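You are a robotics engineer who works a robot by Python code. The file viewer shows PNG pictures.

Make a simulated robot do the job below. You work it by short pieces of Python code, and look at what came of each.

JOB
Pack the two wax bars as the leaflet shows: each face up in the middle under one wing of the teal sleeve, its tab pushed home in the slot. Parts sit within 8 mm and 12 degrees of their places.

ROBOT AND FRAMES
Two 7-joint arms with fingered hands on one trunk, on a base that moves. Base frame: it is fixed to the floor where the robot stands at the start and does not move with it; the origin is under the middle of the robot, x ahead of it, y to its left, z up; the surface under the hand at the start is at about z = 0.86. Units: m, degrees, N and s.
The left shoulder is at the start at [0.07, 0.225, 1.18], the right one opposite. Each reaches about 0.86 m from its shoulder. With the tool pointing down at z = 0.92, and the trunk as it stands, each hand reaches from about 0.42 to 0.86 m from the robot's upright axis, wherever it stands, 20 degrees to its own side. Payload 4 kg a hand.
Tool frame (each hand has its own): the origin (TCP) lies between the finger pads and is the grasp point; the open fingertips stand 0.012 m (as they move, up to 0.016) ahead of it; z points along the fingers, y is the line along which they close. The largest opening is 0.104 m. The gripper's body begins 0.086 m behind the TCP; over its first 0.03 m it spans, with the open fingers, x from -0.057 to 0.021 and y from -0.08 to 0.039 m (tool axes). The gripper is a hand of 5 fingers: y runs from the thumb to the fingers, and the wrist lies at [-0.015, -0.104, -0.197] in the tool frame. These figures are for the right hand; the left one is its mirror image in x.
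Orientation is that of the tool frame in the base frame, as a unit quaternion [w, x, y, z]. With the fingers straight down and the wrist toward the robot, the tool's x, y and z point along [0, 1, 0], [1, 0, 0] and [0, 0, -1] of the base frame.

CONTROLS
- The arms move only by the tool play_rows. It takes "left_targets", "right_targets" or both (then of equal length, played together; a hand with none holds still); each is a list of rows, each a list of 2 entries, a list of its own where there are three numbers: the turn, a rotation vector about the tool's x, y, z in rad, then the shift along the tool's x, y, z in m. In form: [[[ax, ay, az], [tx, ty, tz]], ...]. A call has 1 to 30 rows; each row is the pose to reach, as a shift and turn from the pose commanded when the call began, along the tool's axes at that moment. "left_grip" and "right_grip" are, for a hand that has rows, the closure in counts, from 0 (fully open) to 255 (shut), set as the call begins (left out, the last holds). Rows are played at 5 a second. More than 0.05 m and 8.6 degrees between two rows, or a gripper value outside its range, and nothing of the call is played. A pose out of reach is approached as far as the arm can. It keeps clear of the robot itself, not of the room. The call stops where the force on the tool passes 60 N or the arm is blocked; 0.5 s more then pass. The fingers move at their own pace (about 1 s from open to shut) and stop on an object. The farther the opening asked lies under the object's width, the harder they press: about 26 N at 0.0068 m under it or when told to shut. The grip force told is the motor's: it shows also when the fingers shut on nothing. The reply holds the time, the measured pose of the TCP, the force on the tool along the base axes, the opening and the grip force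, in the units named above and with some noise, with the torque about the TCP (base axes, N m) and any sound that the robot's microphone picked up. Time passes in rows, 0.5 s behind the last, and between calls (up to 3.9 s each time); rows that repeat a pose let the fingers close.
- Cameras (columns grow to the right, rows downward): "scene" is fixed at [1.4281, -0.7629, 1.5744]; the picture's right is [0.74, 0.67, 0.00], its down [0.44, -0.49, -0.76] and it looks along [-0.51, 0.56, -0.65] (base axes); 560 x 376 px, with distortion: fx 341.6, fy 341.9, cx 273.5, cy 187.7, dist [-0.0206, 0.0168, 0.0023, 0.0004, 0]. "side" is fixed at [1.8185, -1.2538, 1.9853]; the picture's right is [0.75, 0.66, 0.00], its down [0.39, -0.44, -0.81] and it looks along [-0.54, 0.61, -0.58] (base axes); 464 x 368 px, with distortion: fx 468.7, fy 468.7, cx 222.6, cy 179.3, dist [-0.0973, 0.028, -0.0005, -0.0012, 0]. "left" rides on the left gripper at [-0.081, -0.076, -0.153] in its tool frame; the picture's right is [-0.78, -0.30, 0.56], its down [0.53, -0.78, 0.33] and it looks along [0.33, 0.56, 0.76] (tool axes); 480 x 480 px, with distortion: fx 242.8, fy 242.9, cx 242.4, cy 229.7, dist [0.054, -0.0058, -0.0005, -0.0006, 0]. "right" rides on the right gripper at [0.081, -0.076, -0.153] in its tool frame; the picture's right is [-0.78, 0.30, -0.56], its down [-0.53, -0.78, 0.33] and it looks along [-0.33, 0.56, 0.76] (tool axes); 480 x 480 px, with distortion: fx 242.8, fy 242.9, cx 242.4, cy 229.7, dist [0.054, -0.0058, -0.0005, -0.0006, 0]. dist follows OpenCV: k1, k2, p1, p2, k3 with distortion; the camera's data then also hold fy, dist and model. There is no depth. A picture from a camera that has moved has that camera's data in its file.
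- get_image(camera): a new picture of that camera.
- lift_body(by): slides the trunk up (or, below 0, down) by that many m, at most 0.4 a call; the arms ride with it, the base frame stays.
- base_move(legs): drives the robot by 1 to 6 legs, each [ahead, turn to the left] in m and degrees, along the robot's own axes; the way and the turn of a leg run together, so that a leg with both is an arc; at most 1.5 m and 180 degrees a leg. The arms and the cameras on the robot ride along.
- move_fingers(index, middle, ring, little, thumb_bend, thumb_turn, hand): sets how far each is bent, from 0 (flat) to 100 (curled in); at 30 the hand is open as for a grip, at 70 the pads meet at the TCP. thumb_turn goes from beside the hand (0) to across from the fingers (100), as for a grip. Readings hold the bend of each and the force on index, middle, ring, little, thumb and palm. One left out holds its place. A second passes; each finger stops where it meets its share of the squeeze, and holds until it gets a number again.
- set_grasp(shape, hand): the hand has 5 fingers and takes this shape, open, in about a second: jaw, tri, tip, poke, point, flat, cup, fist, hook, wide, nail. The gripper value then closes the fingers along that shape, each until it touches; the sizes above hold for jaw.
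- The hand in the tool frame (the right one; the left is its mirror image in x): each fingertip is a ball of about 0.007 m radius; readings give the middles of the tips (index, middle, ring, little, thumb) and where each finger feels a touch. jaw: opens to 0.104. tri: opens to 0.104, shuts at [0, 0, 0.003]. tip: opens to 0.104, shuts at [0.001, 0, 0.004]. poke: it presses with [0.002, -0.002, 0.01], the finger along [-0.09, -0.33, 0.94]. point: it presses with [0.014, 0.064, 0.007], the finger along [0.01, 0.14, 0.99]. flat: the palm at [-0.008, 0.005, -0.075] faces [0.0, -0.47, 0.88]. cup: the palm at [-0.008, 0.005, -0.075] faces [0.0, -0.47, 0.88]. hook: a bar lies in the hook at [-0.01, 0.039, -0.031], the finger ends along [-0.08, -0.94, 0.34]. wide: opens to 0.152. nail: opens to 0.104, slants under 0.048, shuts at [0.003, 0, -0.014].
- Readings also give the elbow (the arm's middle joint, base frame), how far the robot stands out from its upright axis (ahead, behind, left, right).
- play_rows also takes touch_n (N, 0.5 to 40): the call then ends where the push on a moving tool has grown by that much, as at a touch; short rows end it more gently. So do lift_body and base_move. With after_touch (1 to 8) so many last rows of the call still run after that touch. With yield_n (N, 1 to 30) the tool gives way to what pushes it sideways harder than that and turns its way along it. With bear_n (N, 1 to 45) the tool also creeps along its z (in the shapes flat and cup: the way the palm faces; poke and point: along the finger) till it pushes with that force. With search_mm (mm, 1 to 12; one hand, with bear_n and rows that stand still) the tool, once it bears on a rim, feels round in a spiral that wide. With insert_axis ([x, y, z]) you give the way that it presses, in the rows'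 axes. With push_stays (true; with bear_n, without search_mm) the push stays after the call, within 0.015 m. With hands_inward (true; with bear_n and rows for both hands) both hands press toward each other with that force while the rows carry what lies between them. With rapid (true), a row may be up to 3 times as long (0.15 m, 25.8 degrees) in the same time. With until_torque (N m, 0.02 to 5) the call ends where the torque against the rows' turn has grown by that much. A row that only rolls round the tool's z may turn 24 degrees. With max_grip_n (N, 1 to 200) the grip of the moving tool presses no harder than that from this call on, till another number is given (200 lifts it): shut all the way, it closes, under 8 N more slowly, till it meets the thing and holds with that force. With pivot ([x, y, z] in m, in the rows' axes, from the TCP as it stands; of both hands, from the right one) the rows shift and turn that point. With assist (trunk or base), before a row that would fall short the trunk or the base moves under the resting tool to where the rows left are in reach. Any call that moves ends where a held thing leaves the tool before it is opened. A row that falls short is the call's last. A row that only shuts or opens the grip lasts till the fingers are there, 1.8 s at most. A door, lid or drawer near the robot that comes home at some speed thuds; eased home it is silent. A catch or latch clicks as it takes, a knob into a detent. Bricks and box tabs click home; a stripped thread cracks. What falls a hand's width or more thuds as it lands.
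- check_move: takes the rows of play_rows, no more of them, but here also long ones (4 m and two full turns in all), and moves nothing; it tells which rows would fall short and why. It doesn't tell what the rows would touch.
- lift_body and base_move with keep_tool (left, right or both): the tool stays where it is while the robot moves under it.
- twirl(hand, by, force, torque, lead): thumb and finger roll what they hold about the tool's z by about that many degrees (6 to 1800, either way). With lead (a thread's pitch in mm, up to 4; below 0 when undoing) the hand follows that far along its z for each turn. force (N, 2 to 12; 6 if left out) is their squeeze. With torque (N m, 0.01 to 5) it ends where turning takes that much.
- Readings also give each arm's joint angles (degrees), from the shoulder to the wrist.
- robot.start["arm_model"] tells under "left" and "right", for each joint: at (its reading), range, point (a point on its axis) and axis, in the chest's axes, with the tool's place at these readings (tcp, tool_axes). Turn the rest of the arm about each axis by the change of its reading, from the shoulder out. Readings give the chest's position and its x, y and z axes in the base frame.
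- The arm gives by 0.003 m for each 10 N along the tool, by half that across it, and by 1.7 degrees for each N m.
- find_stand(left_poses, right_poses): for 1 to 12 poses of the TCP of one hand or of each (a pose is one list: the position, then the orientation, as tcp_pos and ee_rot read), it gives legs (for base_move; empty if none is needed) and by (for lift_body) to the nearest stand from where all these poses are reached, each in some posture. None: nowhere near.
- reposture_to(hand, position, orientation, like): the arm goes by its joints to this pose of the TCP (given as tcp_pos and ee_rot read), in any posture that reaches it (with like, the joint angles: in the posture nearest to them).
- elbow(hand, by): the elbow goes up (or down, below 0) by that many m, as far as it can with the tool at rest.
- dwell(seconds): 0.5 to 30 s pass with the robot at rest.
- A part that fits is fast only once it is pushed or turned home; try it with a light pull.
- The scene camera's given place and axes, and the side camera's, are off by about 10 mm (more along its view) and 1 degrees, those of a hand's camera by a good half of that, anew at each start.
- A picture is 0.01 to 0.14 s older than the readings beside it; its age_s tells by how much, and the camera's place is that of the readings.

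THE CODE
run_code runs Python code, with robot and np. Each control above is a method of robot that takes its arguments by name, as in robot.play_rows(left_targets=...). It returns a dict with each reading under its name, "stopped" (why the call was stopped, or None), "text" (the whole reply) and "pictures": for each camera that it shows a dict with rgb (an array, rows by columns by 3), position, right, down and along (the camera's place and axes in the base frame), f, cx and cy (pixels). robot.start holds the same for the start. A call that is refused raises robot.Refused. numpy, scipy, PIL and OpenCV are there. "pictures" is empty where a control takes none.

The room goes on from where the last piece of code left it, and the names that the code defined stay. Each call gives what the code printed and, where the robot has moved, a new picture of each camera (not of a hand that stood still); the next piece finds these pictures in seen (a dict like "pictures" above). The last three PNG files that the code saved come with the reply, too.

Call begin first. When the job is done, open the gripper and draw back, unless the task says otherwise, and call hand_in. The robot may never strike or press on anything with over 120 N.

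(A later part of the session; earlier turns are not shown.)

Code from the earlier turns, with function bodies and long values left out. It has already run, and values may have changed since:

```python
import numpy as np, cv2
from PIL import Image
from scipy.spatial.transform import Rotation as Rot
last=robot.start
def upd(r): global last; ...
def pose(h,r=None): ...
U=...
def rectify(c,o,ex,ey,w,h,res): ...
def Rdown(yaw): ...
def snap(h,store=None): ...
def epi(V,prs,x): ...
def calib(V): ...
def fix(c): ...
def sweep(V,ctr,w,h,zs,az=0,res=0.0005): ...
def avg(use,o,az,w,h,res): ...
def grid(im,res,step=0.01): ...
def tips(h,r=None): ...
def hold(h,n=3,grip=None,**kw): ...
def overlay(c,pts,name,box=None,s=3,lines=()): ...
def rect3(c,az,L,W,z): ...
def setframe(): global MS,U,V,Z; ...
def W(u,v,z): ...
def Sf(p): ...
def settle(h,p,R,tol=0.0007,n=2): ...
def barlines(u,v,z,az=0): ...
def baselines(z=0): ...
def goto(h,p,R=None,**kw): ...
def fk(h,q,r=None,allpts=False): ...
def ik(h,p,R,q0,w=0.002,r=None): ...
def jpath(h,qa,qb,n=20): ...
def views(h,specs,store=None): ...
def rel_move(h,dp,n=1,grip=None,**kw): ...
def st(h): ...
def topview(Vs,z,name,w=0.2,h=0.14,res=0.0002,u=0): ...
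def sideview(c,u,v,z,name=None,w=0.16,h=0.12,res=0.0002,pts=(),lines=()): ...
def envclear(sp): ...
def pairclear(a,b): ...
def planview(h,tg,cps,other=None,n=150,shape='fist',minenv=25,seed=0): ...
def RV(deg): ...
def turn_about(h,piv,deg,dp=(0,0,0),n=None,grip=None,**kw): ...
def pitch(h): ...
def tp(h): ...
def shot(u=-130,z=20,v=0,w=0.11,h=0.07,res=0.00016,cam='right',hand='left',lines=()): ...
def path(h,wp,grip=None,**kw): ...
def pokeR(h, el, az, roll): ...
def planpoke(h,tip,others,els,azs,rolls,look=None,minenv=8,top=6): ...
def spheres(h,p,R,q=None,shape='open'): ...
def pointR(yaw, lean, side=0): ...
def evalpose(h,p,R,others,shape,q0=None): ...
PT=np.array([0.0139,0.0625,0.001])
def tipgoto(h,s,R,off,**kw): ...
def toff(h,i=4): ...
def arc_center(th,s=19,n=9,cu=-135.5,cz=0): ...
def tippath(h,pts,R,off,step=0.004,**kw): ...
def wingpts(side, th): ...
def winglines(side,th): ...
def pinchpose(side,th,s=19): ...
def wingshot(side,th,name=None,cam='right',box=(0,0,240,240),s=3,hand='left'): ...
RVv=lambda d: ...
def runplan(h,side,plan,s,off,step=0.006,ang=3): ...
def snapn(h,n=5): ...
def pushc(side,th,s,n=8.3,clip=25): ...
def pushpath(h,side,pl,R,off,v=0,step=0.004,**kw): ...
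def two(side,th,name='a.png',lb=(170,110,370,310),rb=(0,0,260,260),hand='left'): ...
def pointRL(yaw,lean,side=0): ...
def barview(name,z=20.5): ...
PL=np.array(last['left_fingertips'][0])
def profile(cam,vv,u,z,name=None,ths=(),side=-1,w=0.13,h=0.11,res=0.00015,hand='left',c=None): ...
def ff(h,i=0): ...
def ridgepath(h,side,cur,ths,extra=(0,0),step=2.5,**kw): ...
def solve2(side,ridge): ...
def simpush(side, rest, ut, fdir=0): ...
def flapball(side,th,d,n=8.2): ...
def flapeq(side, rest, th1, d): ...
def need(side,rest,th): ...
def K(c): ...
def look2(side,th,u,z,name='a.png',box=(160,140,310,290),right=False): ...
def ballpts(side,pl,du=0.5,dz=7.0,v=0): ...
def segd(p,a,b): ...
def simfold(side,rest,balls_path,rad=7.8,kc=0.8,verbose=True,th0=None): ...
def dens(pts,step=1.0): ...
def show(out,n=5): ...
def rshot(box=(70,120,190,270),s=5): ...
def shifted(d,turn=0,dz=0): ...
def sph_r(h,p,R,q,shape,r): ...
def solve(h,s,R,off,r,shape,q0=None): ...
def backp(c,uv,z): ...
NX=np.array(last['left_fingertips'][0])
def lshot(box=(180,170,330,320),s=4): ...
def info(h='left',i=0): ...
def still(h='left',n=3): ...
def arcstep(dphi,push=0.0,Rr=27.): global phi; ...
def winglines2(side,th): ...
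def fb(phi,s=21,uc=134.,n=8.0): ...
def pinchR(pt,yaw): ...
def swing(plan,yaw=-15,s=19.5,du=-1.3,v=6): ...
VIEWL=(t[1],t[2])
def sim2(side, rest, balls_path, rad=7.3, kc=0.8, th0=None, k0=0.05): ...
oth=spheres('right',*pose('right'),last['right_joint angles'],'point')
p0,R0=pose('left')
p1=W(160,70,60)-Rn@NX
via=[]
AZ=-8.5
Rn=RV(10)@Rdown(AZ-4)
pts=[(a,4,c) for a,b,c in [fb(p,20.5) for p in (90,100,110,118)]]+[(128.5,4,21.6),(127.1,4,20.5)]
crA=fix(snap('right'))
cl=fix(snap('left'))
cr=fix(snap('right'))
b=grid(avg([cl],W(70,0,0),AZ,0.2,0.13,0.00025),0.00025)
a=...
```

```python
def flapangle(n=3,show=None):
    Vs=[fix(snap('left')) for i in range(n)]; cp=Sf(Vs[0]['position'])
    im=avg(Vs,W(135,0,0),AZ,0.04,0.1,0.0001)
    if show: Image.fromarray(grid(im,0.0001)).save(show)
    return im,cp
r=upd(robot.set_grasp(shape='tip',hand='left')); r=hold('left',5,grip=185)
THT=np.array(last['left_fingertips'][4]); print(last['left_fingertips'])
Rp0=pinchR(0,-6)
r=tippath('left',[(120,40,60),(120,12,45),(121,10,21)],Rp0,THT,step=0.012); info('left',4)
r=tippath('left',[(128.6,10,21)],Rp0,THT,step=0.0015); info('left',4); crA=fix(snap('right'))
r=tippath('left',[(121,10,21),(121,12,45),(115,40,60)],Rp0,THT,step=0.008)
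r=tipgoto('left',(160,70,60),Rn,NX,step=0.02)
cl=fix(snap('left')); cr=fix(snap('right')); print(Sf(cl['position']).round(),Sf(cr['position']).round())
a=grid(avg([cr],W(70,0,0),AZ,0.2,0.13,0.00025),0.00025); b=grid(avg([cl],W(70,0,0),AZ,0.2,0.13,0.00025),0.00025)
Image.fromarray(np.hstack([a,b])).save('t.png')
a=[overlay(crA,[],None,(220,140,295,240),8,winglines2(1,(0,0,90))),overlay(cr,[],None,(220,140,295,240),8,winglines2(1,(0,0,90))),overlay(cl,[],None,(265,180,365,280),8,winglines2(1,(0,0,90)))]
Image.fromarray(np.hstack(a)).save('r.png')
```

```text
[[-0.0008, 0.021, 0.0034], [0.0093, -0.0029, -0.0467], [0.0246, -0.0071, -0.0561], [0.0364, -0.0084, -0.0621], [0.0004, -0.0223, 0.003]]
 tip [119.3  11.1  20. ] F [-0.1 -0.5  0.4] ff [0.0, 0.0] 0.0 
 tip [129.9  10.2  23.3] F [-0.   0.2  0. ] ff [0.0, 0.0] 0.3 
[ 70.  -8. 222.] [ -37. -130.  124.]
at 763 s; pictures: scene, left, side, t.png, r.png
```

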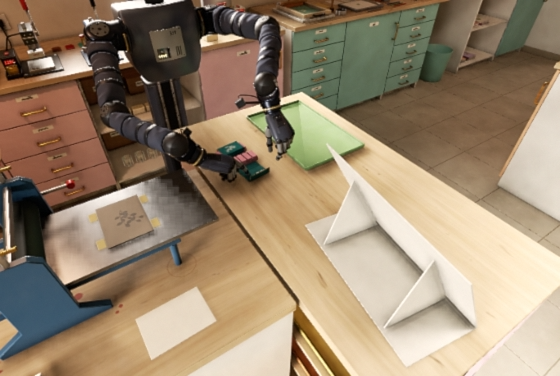

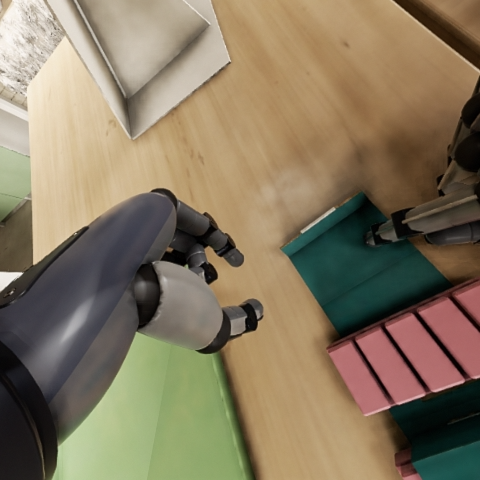

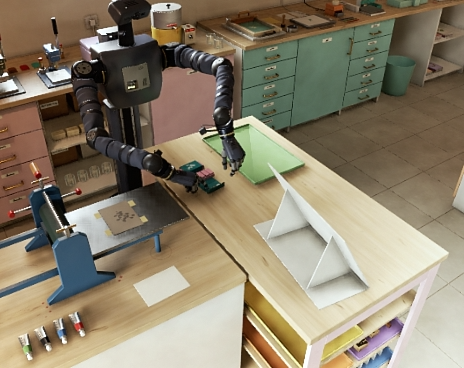

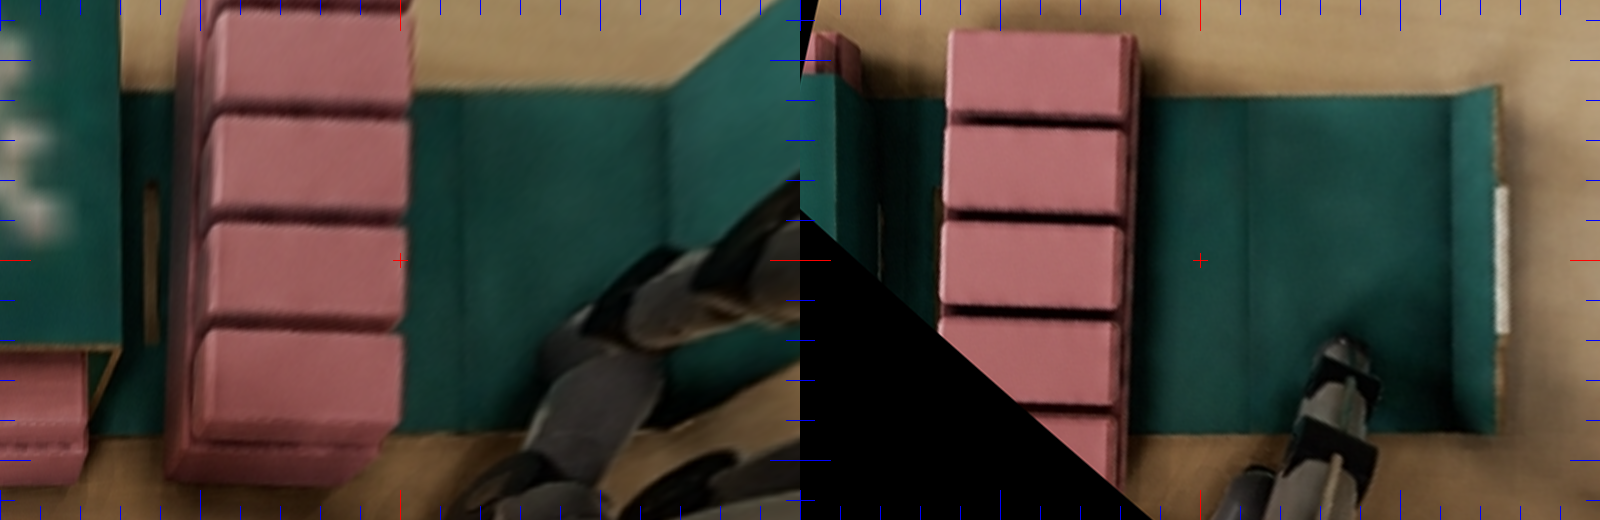

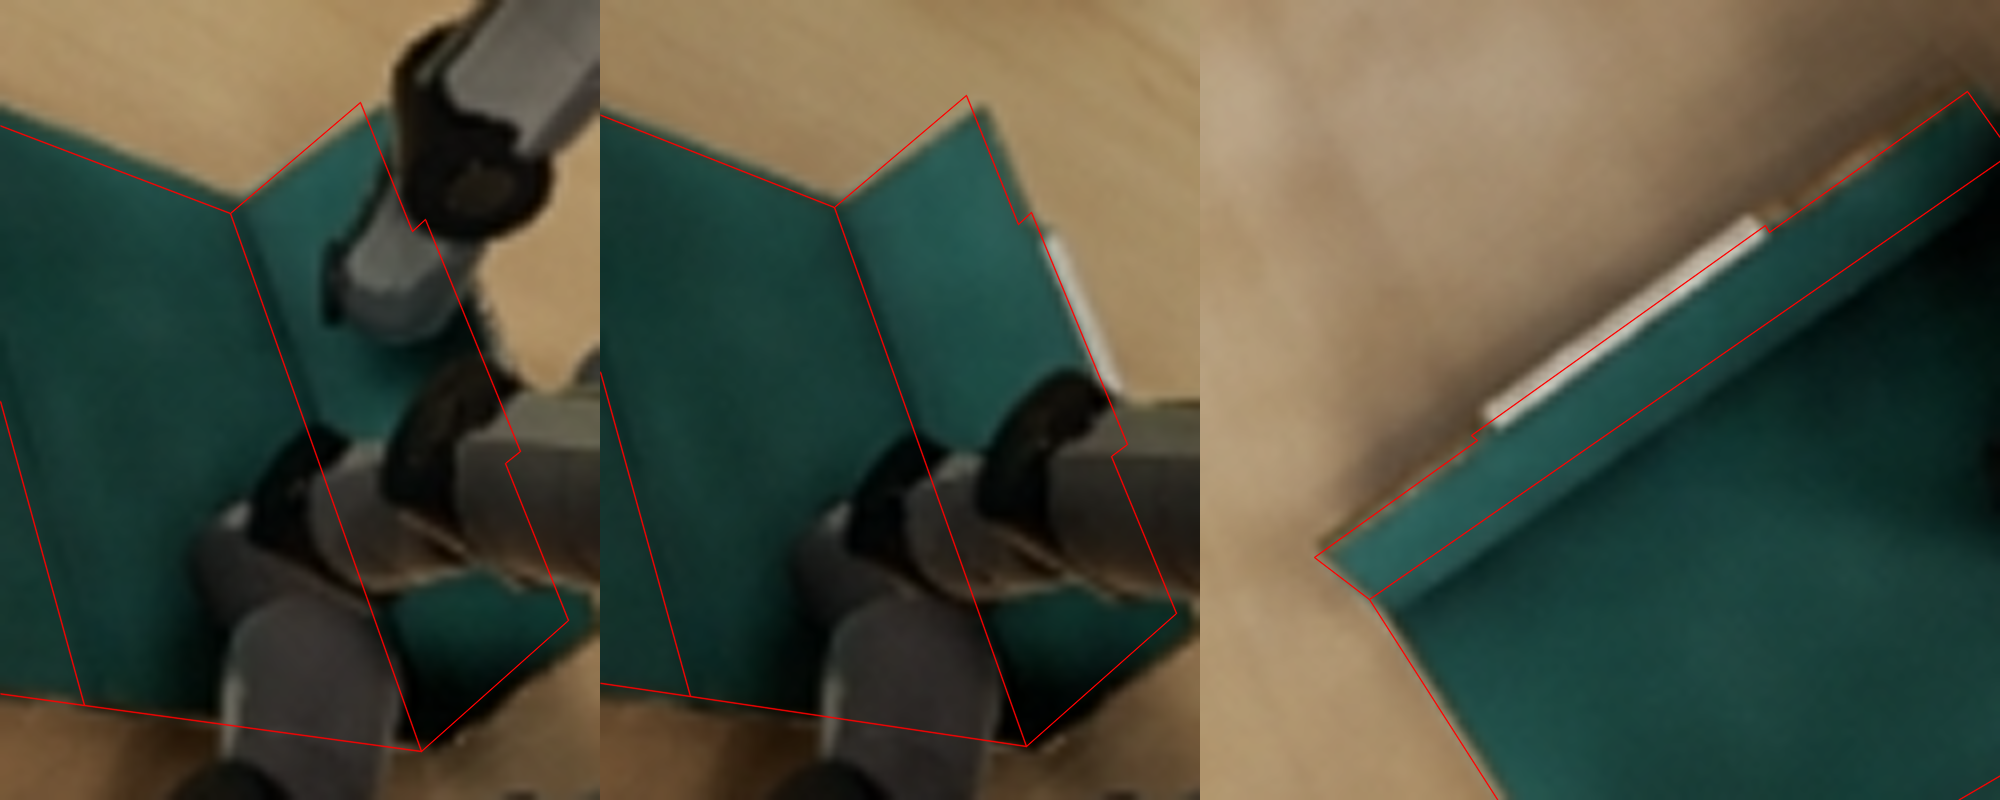

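```python
r=hold('left',5,grip=150); IXT=np.array(last['left_fingertips'][0]); print(last['left_fingertips'])
Rq=pinchR(0,-5)
r=tippath('left',[(162,20,50),(158,6,30),(149,6,20)],Rq,IXT,step=0.012); info()
pts=[(a,6,c) for a,b,c in [fb(p,19.5,135,7) for p in (90,100,110,120)]]
r=tippath('left',pts,Rq,IXT,step=0.002); info()
def rflap():
    c=fix(snap('right')); return overlay(c,[],None,(230,140,290,240),8,winglines2(1,(0,0,125)))
Image.fromarray(rflap()).save('r.png')
```

```text
[[-0.0003, 0.028, 0.0041], [0.0093, -0.0029, -0.0467], [0.0246, -0.0071, -0.0561], [0.0364, -0.0084, -0.0621], [-0.0003, -0.0291, 0.0018]]
 tip [149.8   8.3  19.7] F [-0.3 -0.2 -0.6] ff [0.0, 0.0] 0.1 
 tip [132.5   6.   19. ] F [-0.   0.1 -0.1] ff [0.8, 0.1] 0.0    contact [128.2   6.   16.5] rel tip [-4.3 -0.  -2.5]
at 769 s; pictures: scene, right, left, side, r.png
```

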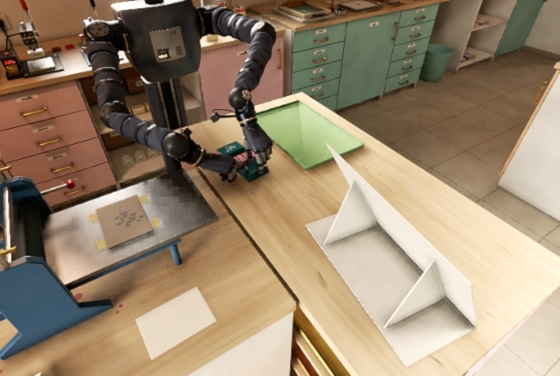

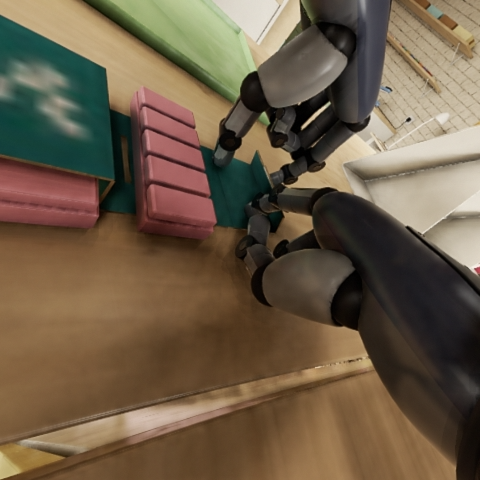

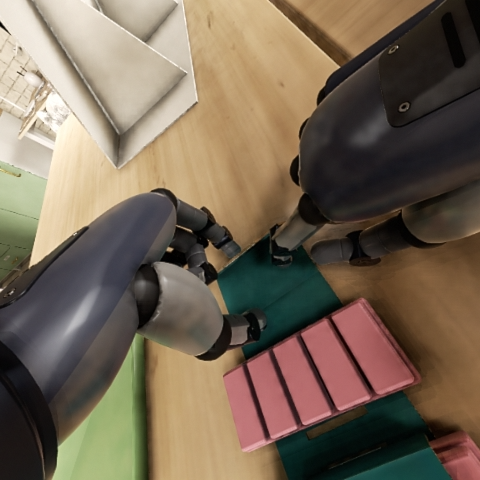

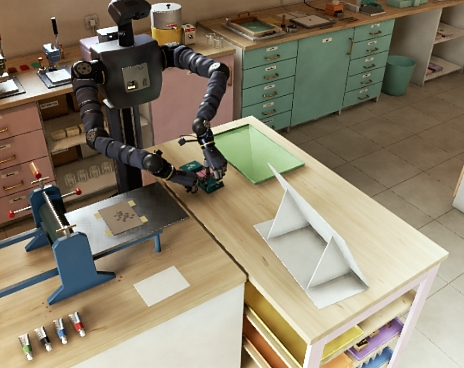

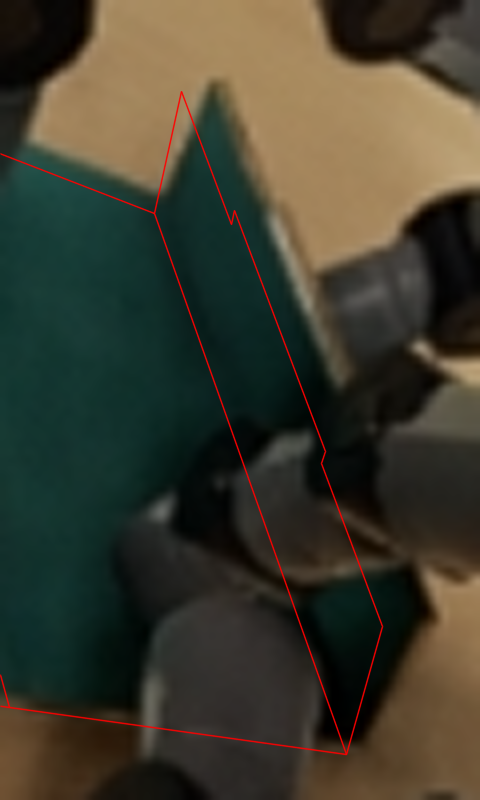

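```python
def edgex():
    c=snap('right'); im=cv2.resize(c['rgb'][140:240,230:290],None,fx=8,fy=8,interpolation=cv2.INTER_CUBIC).astype(float)
    out=[]
    for y in (125,175):
        row=im[y-4:y+5,100:300,0].mean(0); bg=np.median(row[:20]); x=np.argmax(row<bg*0.6)+100; out.append(int(x))
    return out
print(edgex())
for k in range(8):
    e=edgex()
    if e[0]-e[1]<=4: break
    st_=1.3 if e[0]-e[1]>12 else 0.6
    r=path('left',[(-0.85*st_,0,-0.4*st_)]*2); print(edgex(),end=''); info()
Image.fromarray(rflap()).save('r.png')
```

```text
[193, 176]
[177, 168] tip [131.1   4.6  19.3] F [ 0.1 -1.1  0. ] ff [1.4, 0.1] 0.1    contact [126.8   5.6  15.1] rel tip [-4.3  1.  -4.2]
[173, 164] tip [131.1   4.8  18.9] F [0.9 0.7 0. ] ff [1.0, 0.0] 0.1    contact [127.2   5.3  15.6] rel tip [-3.9  0.5 -3.4]
[175, 169] tip [131.1   4.8  18.7] F [ 1.3 -1.6  0.5] ff [1.3, 0.2] 0.0    contact [125.    4.6  15.3] rel tip [-6.  -0.1 -3.4]
[176, 169] tip [131.    4.9  18.7] F [ 0.  -0.2  1.6] ff [1.4, 0.1] 0.0    contact [125.5   6.1  15.4] rel tip [-5.5  1.2 -3.3]
[163, 162] tip [129.5   4.9  18.2] F [ 1.8 -0.4  1.5] ff [1.6, 0.2] 0.0    contact [122.8   4.7  15.5] rel tip [-6.6 -0.2 -2.8]
at 773 s; pictures: scene, right, side, r.png
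```

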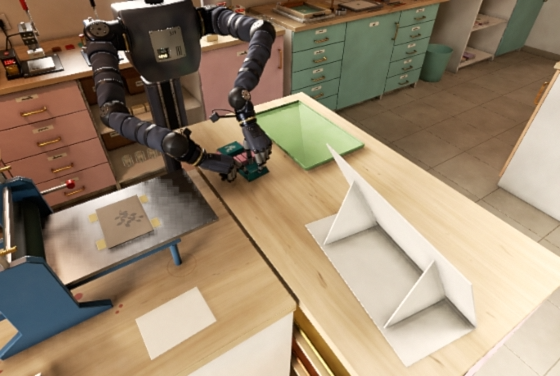

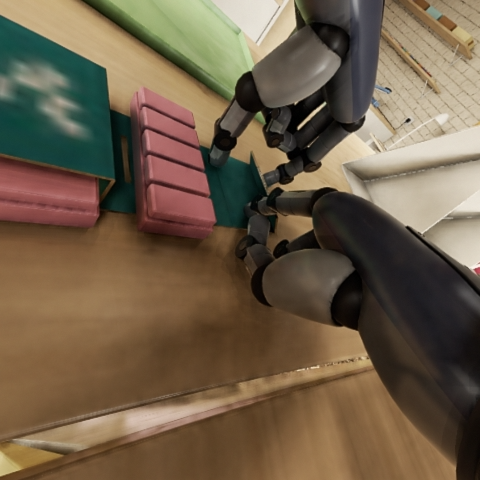

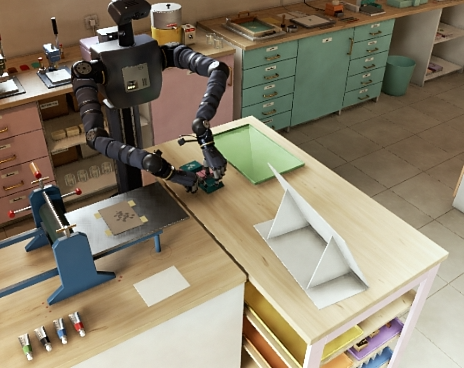

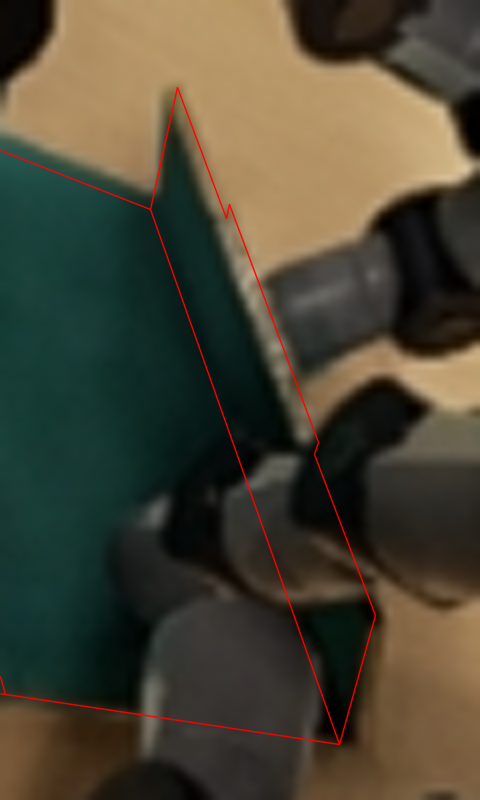

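```python
r=tippath('left',pts[::-1]+[(150,6,22),(160,20,48)],Rq,IXT,step=0.004); info()
r=tipgoto('left',(160,70,60),Rn,NX,step=0.02)
cl=fix(snap('left')); cr=fix(snap('right')); print(Sf(cl['position']).round(),Sf(cr['position']).round())
a=grid(avg([cr],W(70,0,0),AZ,0.2,0.13,0.00025),0.00025); b=grid(avg([cl],W(70,0,0),AZ,0.2,0.13,0.00025),0.00025)
Image.fromarray(np.hstack([a,b])).save('t.png')
```

```text
tip [159.   23.2  48.7] F [-0.4  0.  -0.1] ff [0.0, 0.0] 0.1 
[ 73. -10. 221.] [ -38. -131.  125.]
at 778 s; pictures: scene, left, side, t.png
```

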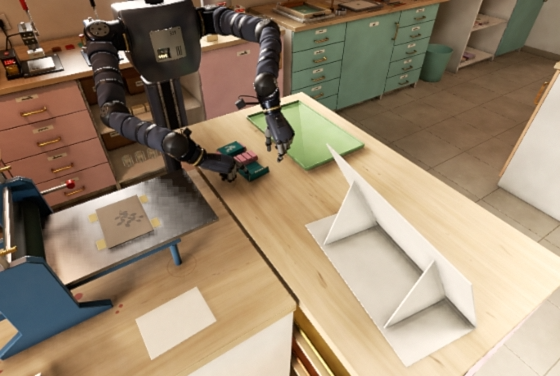

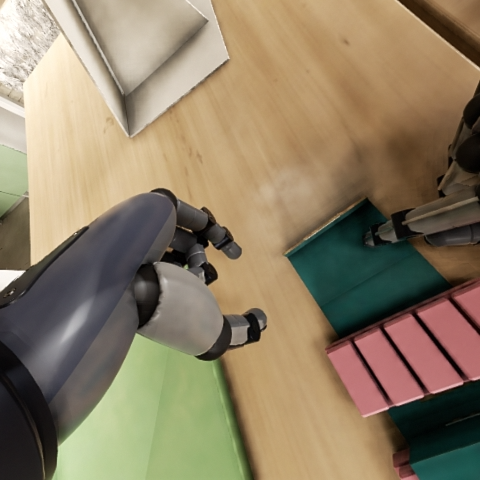

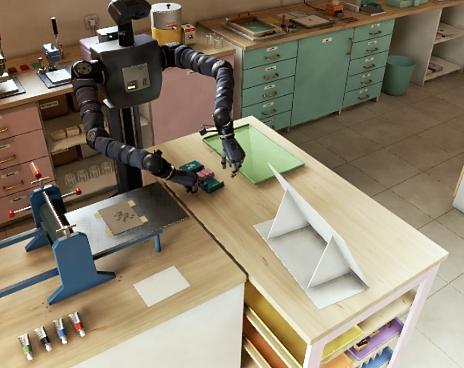

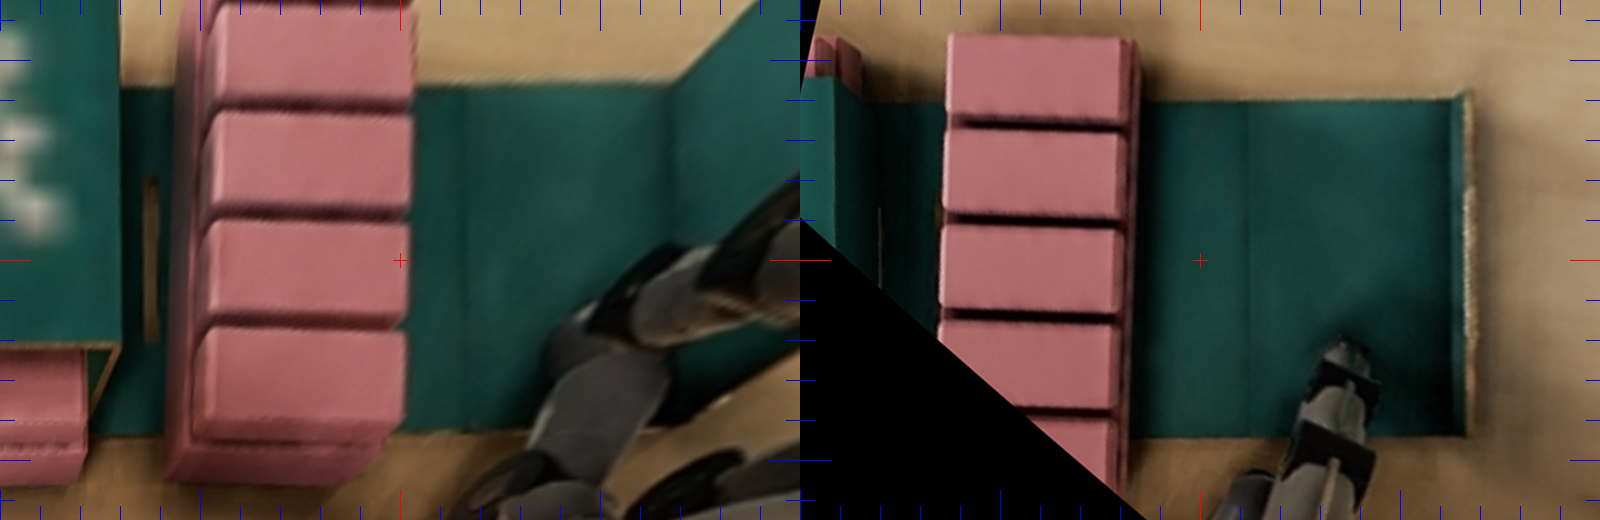

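```python
def flapview():
    c=fix(snap('left')); cp=Sf(c['position'])
    im=rectify(c,W(140,-28,0),U,V,0.04,0.04,0.0001).astype(float)
    pr=im[150:250].mean(0); g=pr[:,1]; rr=pr[:,0]; us=120+(np.arange(400)+.5)*0.1
    from scipy.ndimage import gaussian_filter1d as gf
    de=gf(rr,3,order=1); ie=np.argmax(de*(rr<np.percentile(rr,5)+60)); 
    dg=gf(g,3,order=1); lo=int((131-120)*10); hi=min(int((137.5-120)*10),ie-12); ic=lo+np.argmax(dg[lo:hi]) if hi>lo else lo
    ue=cp[0]+(us[ie]-cp[0])*(cp[2]-24)/cp[2]; ang=np.degrees(np.arccos((ue-us[ic])/24.5))
    im=im.astype(np.uint8); cv2.line(im,(int(ie),0),(int(ie),60),(255,0,0),1); cv2.line(im,(int(ic),0),(int(ic),60),(255,255,0),1)
    return round(ang,1),round(us[ic],1),round(us[ie],1),im
a=flapview(); print(a[:3]); ims=[a[3]]
r=hold('left',5,grip=185)
r=tippath('left',[(120,40,60),(118,12,45),(118,12,21)],Rp0,THT,step=0.012); info('left',4)
a=flapview(); print(a[:3]); ims.append(a[3])
r=tippath('left',[(124,12,21)],Rp0,THT,step=0.0015); info('left',4)
a=flapview(); print(a[:3]); ims.append(a[3])
Image.fromarray(np.hstack(ims)).save('t.png')
```

```text
(np.float64(98.9), np.float64(133.0), np.float64(136.2))
 tip [117.7  13.7  21.3] F [ 0.3 -0.6  0.1] ff [0.0, 0.1] 0.0 
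(np.float64(98.6), np.float64(134.0), np.float64(141.8))
 tip [122.1  12.4  19.8] F [-0.   0.3 -0.8] ff [0.1, 0.0] 0.0 
(np.float64(99.0), np.float64(131.8), np.float64(138.6))
at 784 s; pictures: scene, left, side, t.png
```

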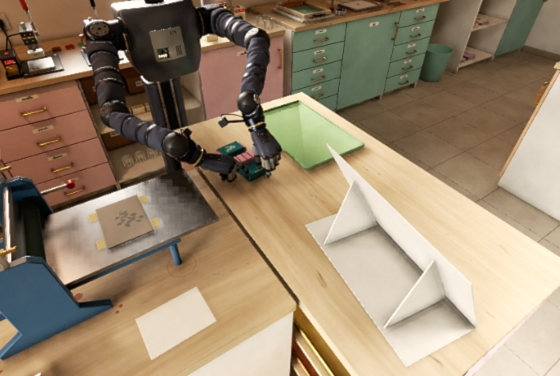

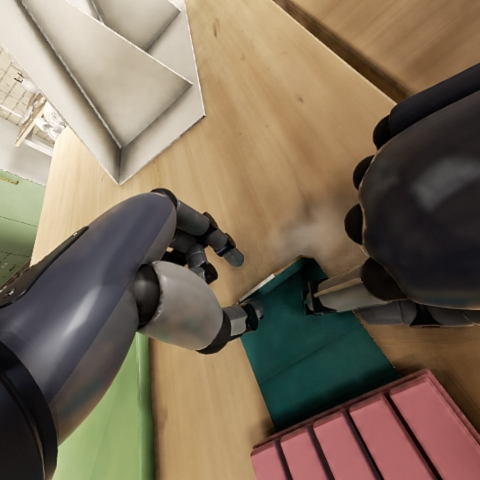

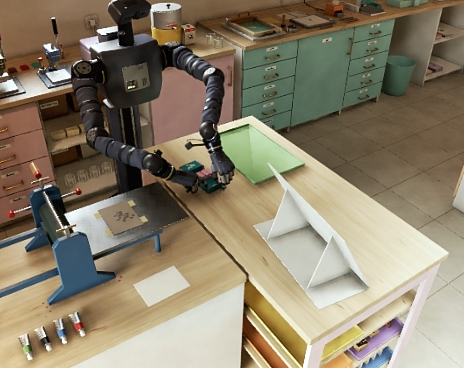

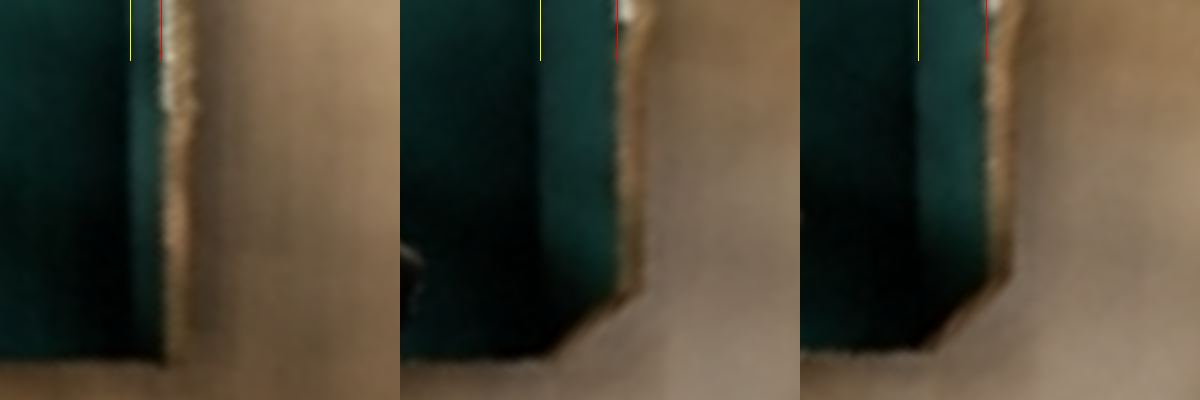

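```python
def trim(target):
    tot=0
    for k in range(16):
        a=flapview()[0]
        if a<=target+0.6: break
        r=path('left',[(0.6,0,0)]*2); tot+=0.6; print(a,end=' ')
    print('->',a,'moved',round(tot,1))
    r=path('left',[(-2,0,0),(-4,0,0),(-4,0,0)]); print('rest',[flapview()[0] for i in range(3)])
trim(90.5)
```

```text
99.0 97.3 95.1 95.2 92.4 -> 90.9 moved 3.0
rest [np.float64(90.8), np.float64(90.8), np.float64(91.1)]
at 788 s; pictures: scene, right, side
```

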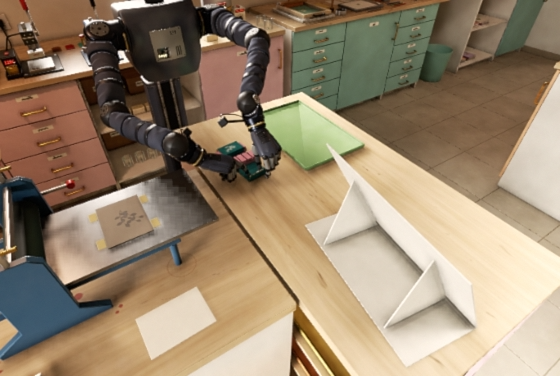

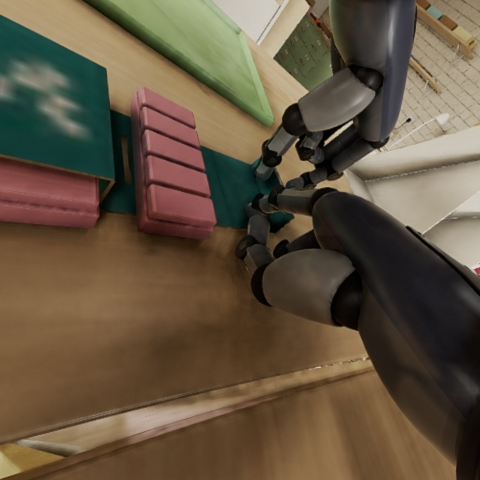

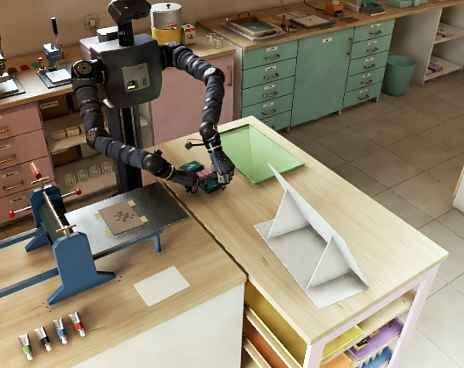

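```python
r=tippath('left',[(122,12,45),(120,45,65)],Rp0,THT,step=0.01)
oth=spheres('right',*pose('right'),last['right_joint angles'],'point')
pV=VIEWL[0]+U*(-0.012); RVw=VIEWL[1]
p0,R0=pose('left'); via=[]
for f in (0.33,0.66):
    Rm=R0@Rot.from_rotvec(Rot.from_matrix(R0.T@RVw).as_rotvec()*f).as_matrix(); pm=p0+(pV-p0)*f+Z*0.04+V*0.025; via.append((pm,Rm))
    print([np.round(a) for a in evalpose('left',pm,Rm,[oth],'open')])
r=goto('left',pV,RVw,via=via,step=0.025,ang=6); st('left')
Rh=pose('right')[1]
r=rel_move('right',(0,0,9),3); info('right')
Rh=pointR(60,10)
r=tippath('right',[(100,-28,15),(95,-28,22),(89,-28,29),(82,-28,40),(76,-28,58)],Rh,PT,step=0.004); info('right')
Rh=pointR(75,16)
r=tipgoto('right',(-28,-30,60),Rh,PT,step=0.025)
r=tipgoto('right',(-28,-30,38),Rh,PT,step=0.006); info('right')
r=hold('right',10,bear_n=4.5,push_stays=True); info('right')
a=profile('left',42,80,35,'a.png',[(15,18,91)],side=1,w=0.16,h=0.11,res=0.00015)
```

```text
[array([  99.,   28., -112.,   77.,   52.,  -29.,   47.]), np.float64(0.0), np.float64(0.0), np.int64(101), np.int64(120), np.int64(35)]
[array([  96.,   34., -114.,   75.,   42.,    3.,   25.]), np.float64(0.0), np.float64(0.0), np.int64(112), np.int64(117), np.int64(33)]
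left tcp [173.9  47.2 121.2] F [0.6 0.5 0.3] ff [0.0, 0.0, 0.1, 0.0, 0.0, 0.0] w 0.0287 q [85.9, 26.0, -109.6, 48.2, 17.2, 43.2, 17.5]
 tip [104.1 -28.2   5.7] F [1.6 1.3 4.5] ff [4.3, 0.0] 0.1    contact [103.5 -27.    0.4] rel tip [-0.7  1.2 -5.3]
 tip [ 76.9 -30.2  56.1] F [ 0.5 -0.5 -0.5] ff [0.1, 0.1] 0.1 
 tip [-27.5 -30.6  37.2] F [-0.6  0.1  0.6] ff [0.0, 0.1] 0.1 
 tip [-28.3 -27.3  33. ] F [ 0.2 -2.2  4.6] ff [3.9, 0.0] 0.1    contact [-28.2 -27.   27.9] rel tip [ 0.1  0.3 -5.1]
at 805 s; pictures: scene, right, left, side, a.png
```

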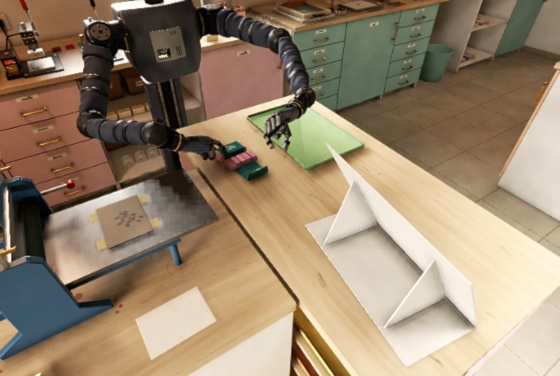

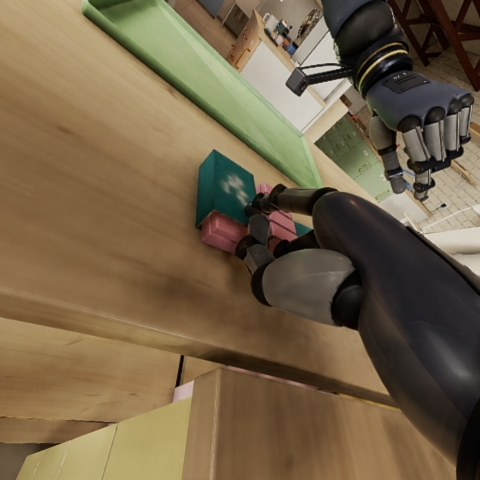

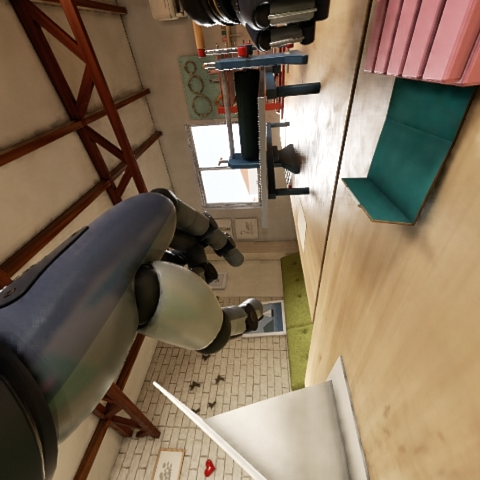

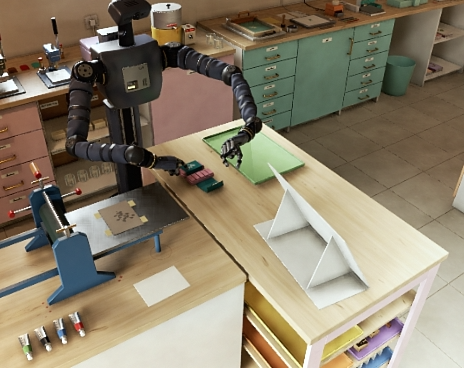

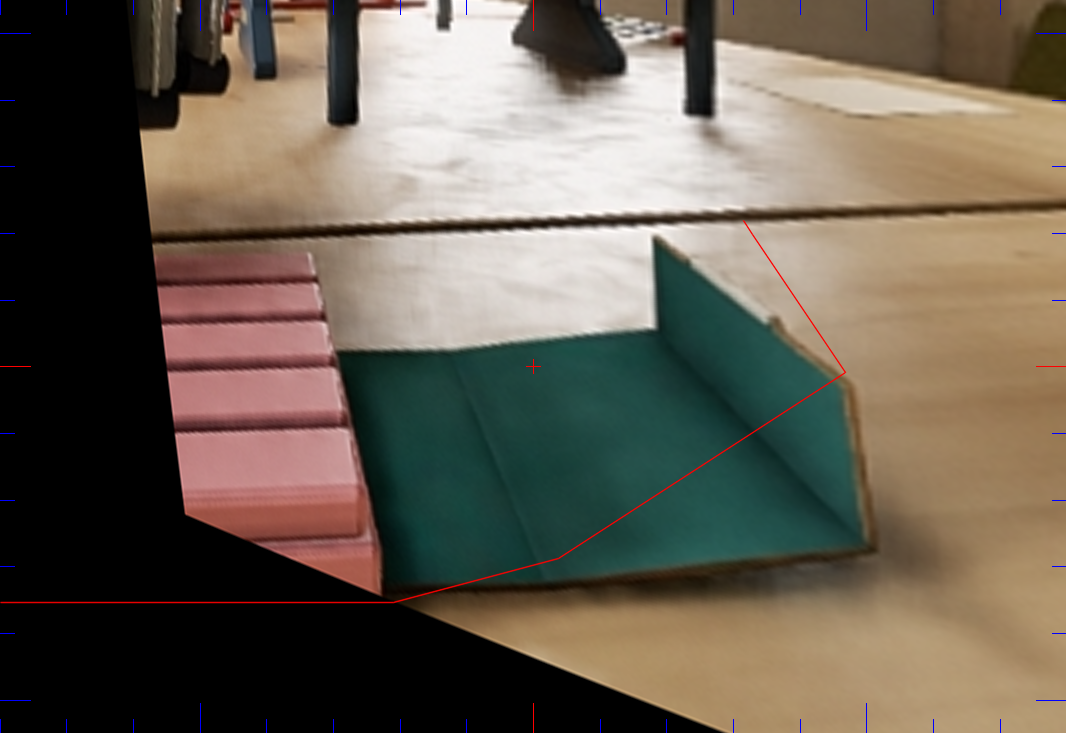

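```python
oth=spheres('right',*pose('right'),last['right_joint angles'],'point')
r=tipgoto('left',(160,70,75),Rn,NX,step=0.025,via=[(pose('left')[0]+Z*0.03+V*0.03,pose('left')[1]@Rot.from_rotvec(Rot.from_matrix(pose('left')[1].T@Rn).as_rotvec()*0.45).as_matrix())])
r=tipgoto('left',(160,70,60),Rn,NX,step=0.01)
cl=fix(snap('left')); b=grid(avg([cl],W(70,0,0),AZ,0.2,0.13,0.00025),0.00025); Image.fromarray(b).save('t.png'); print(Sf(cl['position']).round())
r=upd(robot.set_grasp(shape='point',hand='left')); r=hold('left',3); print(last['left_bend'],last['left_fingertips'])
for yw in (-60,-68,-75):
    RA=pointRL(yw,14)
    for s in [(146,20,6),(110,20,58),(70,20,70)]:
        print(yw,s,[np.round(a) for a in evalpose('left',W(*s)-RA@PL,RA,[oth],'point')])
```

```text
[ 72.  -8. 221.]
[29.0, 100.0, 100.0, 100.0, 98.0, 87.0] [[-0.0148, 0.0631, -0.0001], [0.0092, -0.0068, -0.0571], [0.0257, -0.0102, -0.0636], [0.0373, -0.0098, -0.0662], [-0.0181, 0.0302, -0.027]]
-60 (146, 20, 6) [array([ 71.,  26., -82.,  51., 115., -38., -50.]), np.float64(0.0), np.float64(0.0), np.int64(8), np.int64(156), np.int64(49)]
-60 (110, 20, 58) [array([ 79.,  35., -90.,  70., 110., -35., -34.]), np.float64(0.0), np.float64(0.0), np.int64(60), np.int64(130), np.int64(54)]
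-60 (70, 20, 70) [array([ 84.,  41., -97.,  83., 105., -30., -23.]), np.float64(0.0), np.float64(0.0), np.int64(58), np.int64(105), np.int64(50)]
-68 (146, 20, 6) [array([ 72.,  20., -78.,  36., 122., -50., -68.]), np.float64(0.0), np.float64(0.0), np.int64(8), np.int64(158), np.int64(34)]
-68 (110, 20, 58) [array([ 76.,  31., -82.,  60., 117., -45., -51.]), np.float64(0.0), np.float64(0.0), np.int64(60), np.int64(131), np.int64(47)]
-68 (70, 20, 70) [array([ 78.,  38., -86.,  75., 113., -40., -42.]), np.float64(0.0), np.float64(0.0), np.int64(58), np.int64(106), np.int64(51)]
-75 (146, 20, 6) [array([ 75.,   7., -80.,   8., 132., -64., -87.]), np.float64(2.0), np.float64(0.0), np.int64(-4), np.int64(158), np.int64(6)]
-75 (110, 20, 58) [array([ 75.,  26., -79.,  49., 121., -55., -64.]), np.float64(0.0), np.float64(0.0), np.int64(48), np.int64(131), np.int64(43)]
-75 (70, 20, 70) [array([ 76.,  35., -81.,  66., 118., -49., -54.]), np.float64(0.0), np.float64(0.0), np.int64(58), np.int64(107), np.int64(46)]
at 813 s; pictures: scene, left, side, t.png
```

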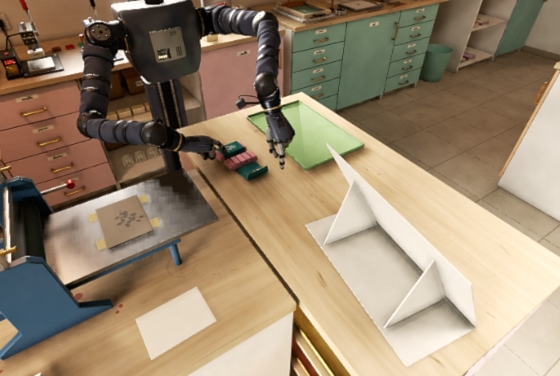

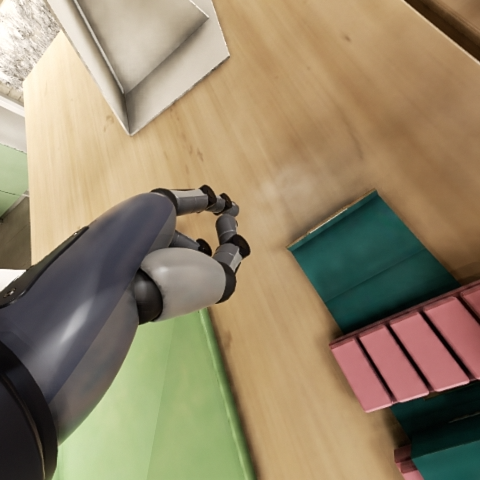

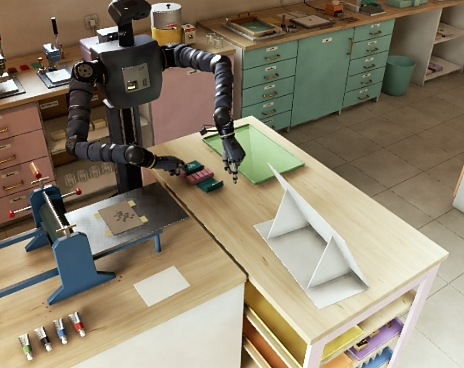

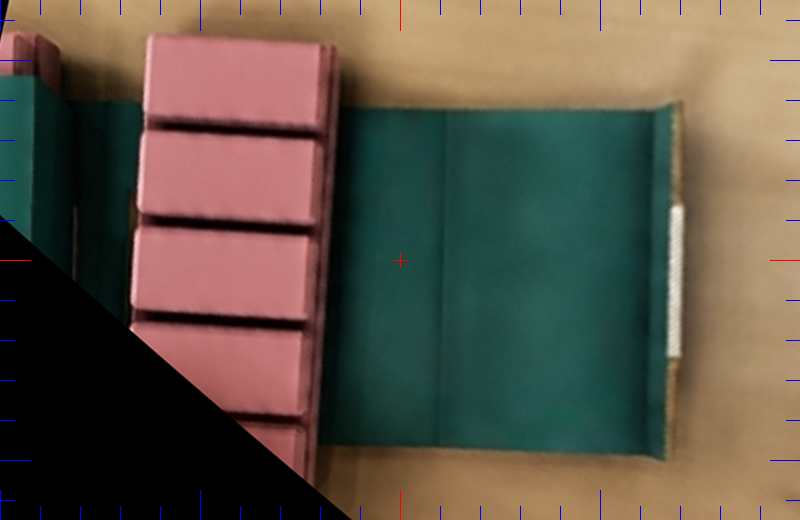

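```python
O=W(-1.5,-1.2,0); AZ=-9.9; setframe(); RS=Rdown(AZ)
RA=pointRL(-66,14); PLn=np.array([-0.0143,0.0624,0.0])
r=tipgoto('left',(150,45,50),RA,PLn,step=0.02,ang=7)
r=tippath('left',[(150,20,30),(149,20,11)],RA,PLn,step=0.008); info(); print(Sf(tips('left')).round())
for k in range(9):
    r=rel_move('left',(0,0,-1),1); info()
    if ff('left')>0.3: break
r=rel_move('left',(0,0,0.6),1); info()
for k in range(10):
    r=path('left',[(-1.2,0,0)]*2); info()
    if ff('left')>0.5 and Sf(tips('left')[0])[0]<145: break
cl=fix(snap('left')); overlay(cl,tips('left')[[0]],'l.png',(170,130,350,310),5,winglines2(1,(1.5,5,91)))
```

```text
tip [148.2  19.1  11.1] F [-0.2 -0.2 -0.1] ff [0.1, 0.0] 0.1 
[[148.  19.  11.]
 [137. 103.  50.]
 [150. 114.  55.]
 [161. 119.  58.]
 [130.  53.  30.]]
 tip [149.8  17.7   9.8] F [-0.6 -0.  -1.2] ff [0.1, 0.0] 0.1 
 tip [148.5  19.3   7.8] F [-0.4 -1.1 -0.4] ff [0.0, 0.0] 0.1 
 tip [148.3  18.2   8.3] F [-0.7  0.1  0.1] ff [0.0, 0.0] 0.1 
 tip [149.   16.7   5.9] F [-0.3 -0.2 -0.1] ff [0.2, 0.1] 0.0 
 tip [148.8  19.2   6.2] F [0.4 0.2 0.5] ff [0.4, 0.0] 0.0    contact [148.6  18.4  -0.8] rel tip [-0.2 -0.8 -7. ]
 tip [149.4  19.1   6.4] F [-0.7  0.3  0.4] ff [0.7, 0.0] 0.0    contact [148.9  18.6  -0.3] rel tip [-0.6 -0.6 -6.7]
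 tip [148.6  20.2   6.4] F [0.5 0.2 0.6] ff [0.6, 0.0] 0.0    contact [148.9  21.5  -0.1] rel tip [ 0.3  1.3 -6.5]
 tip [146.4  21.1   5. ] F [0.4 0.7 1.4] ff [1.5, 0.1] 0.1    contact [147.   21.1   0.3] rel tip [ 0.6  0.  -4.7]
 tip [146.7  18.7   5.5] F [-0.2  0.2  0.2] ff [1.3, 0.1] 0.1    contact [146.   18.4  -0.5] rel tip [-0.7 -0.3 -6.1]
 tip [144.   19.4   6.3] F [ 0.2 -0.8  0.6] ff [1.1, 0.0] 0.0    contact [144.4  18.4  -0.7] rel tip [ 0.4 -1.1 -6.9]
at 826 s; pictures: scene, left, side, l.png
```

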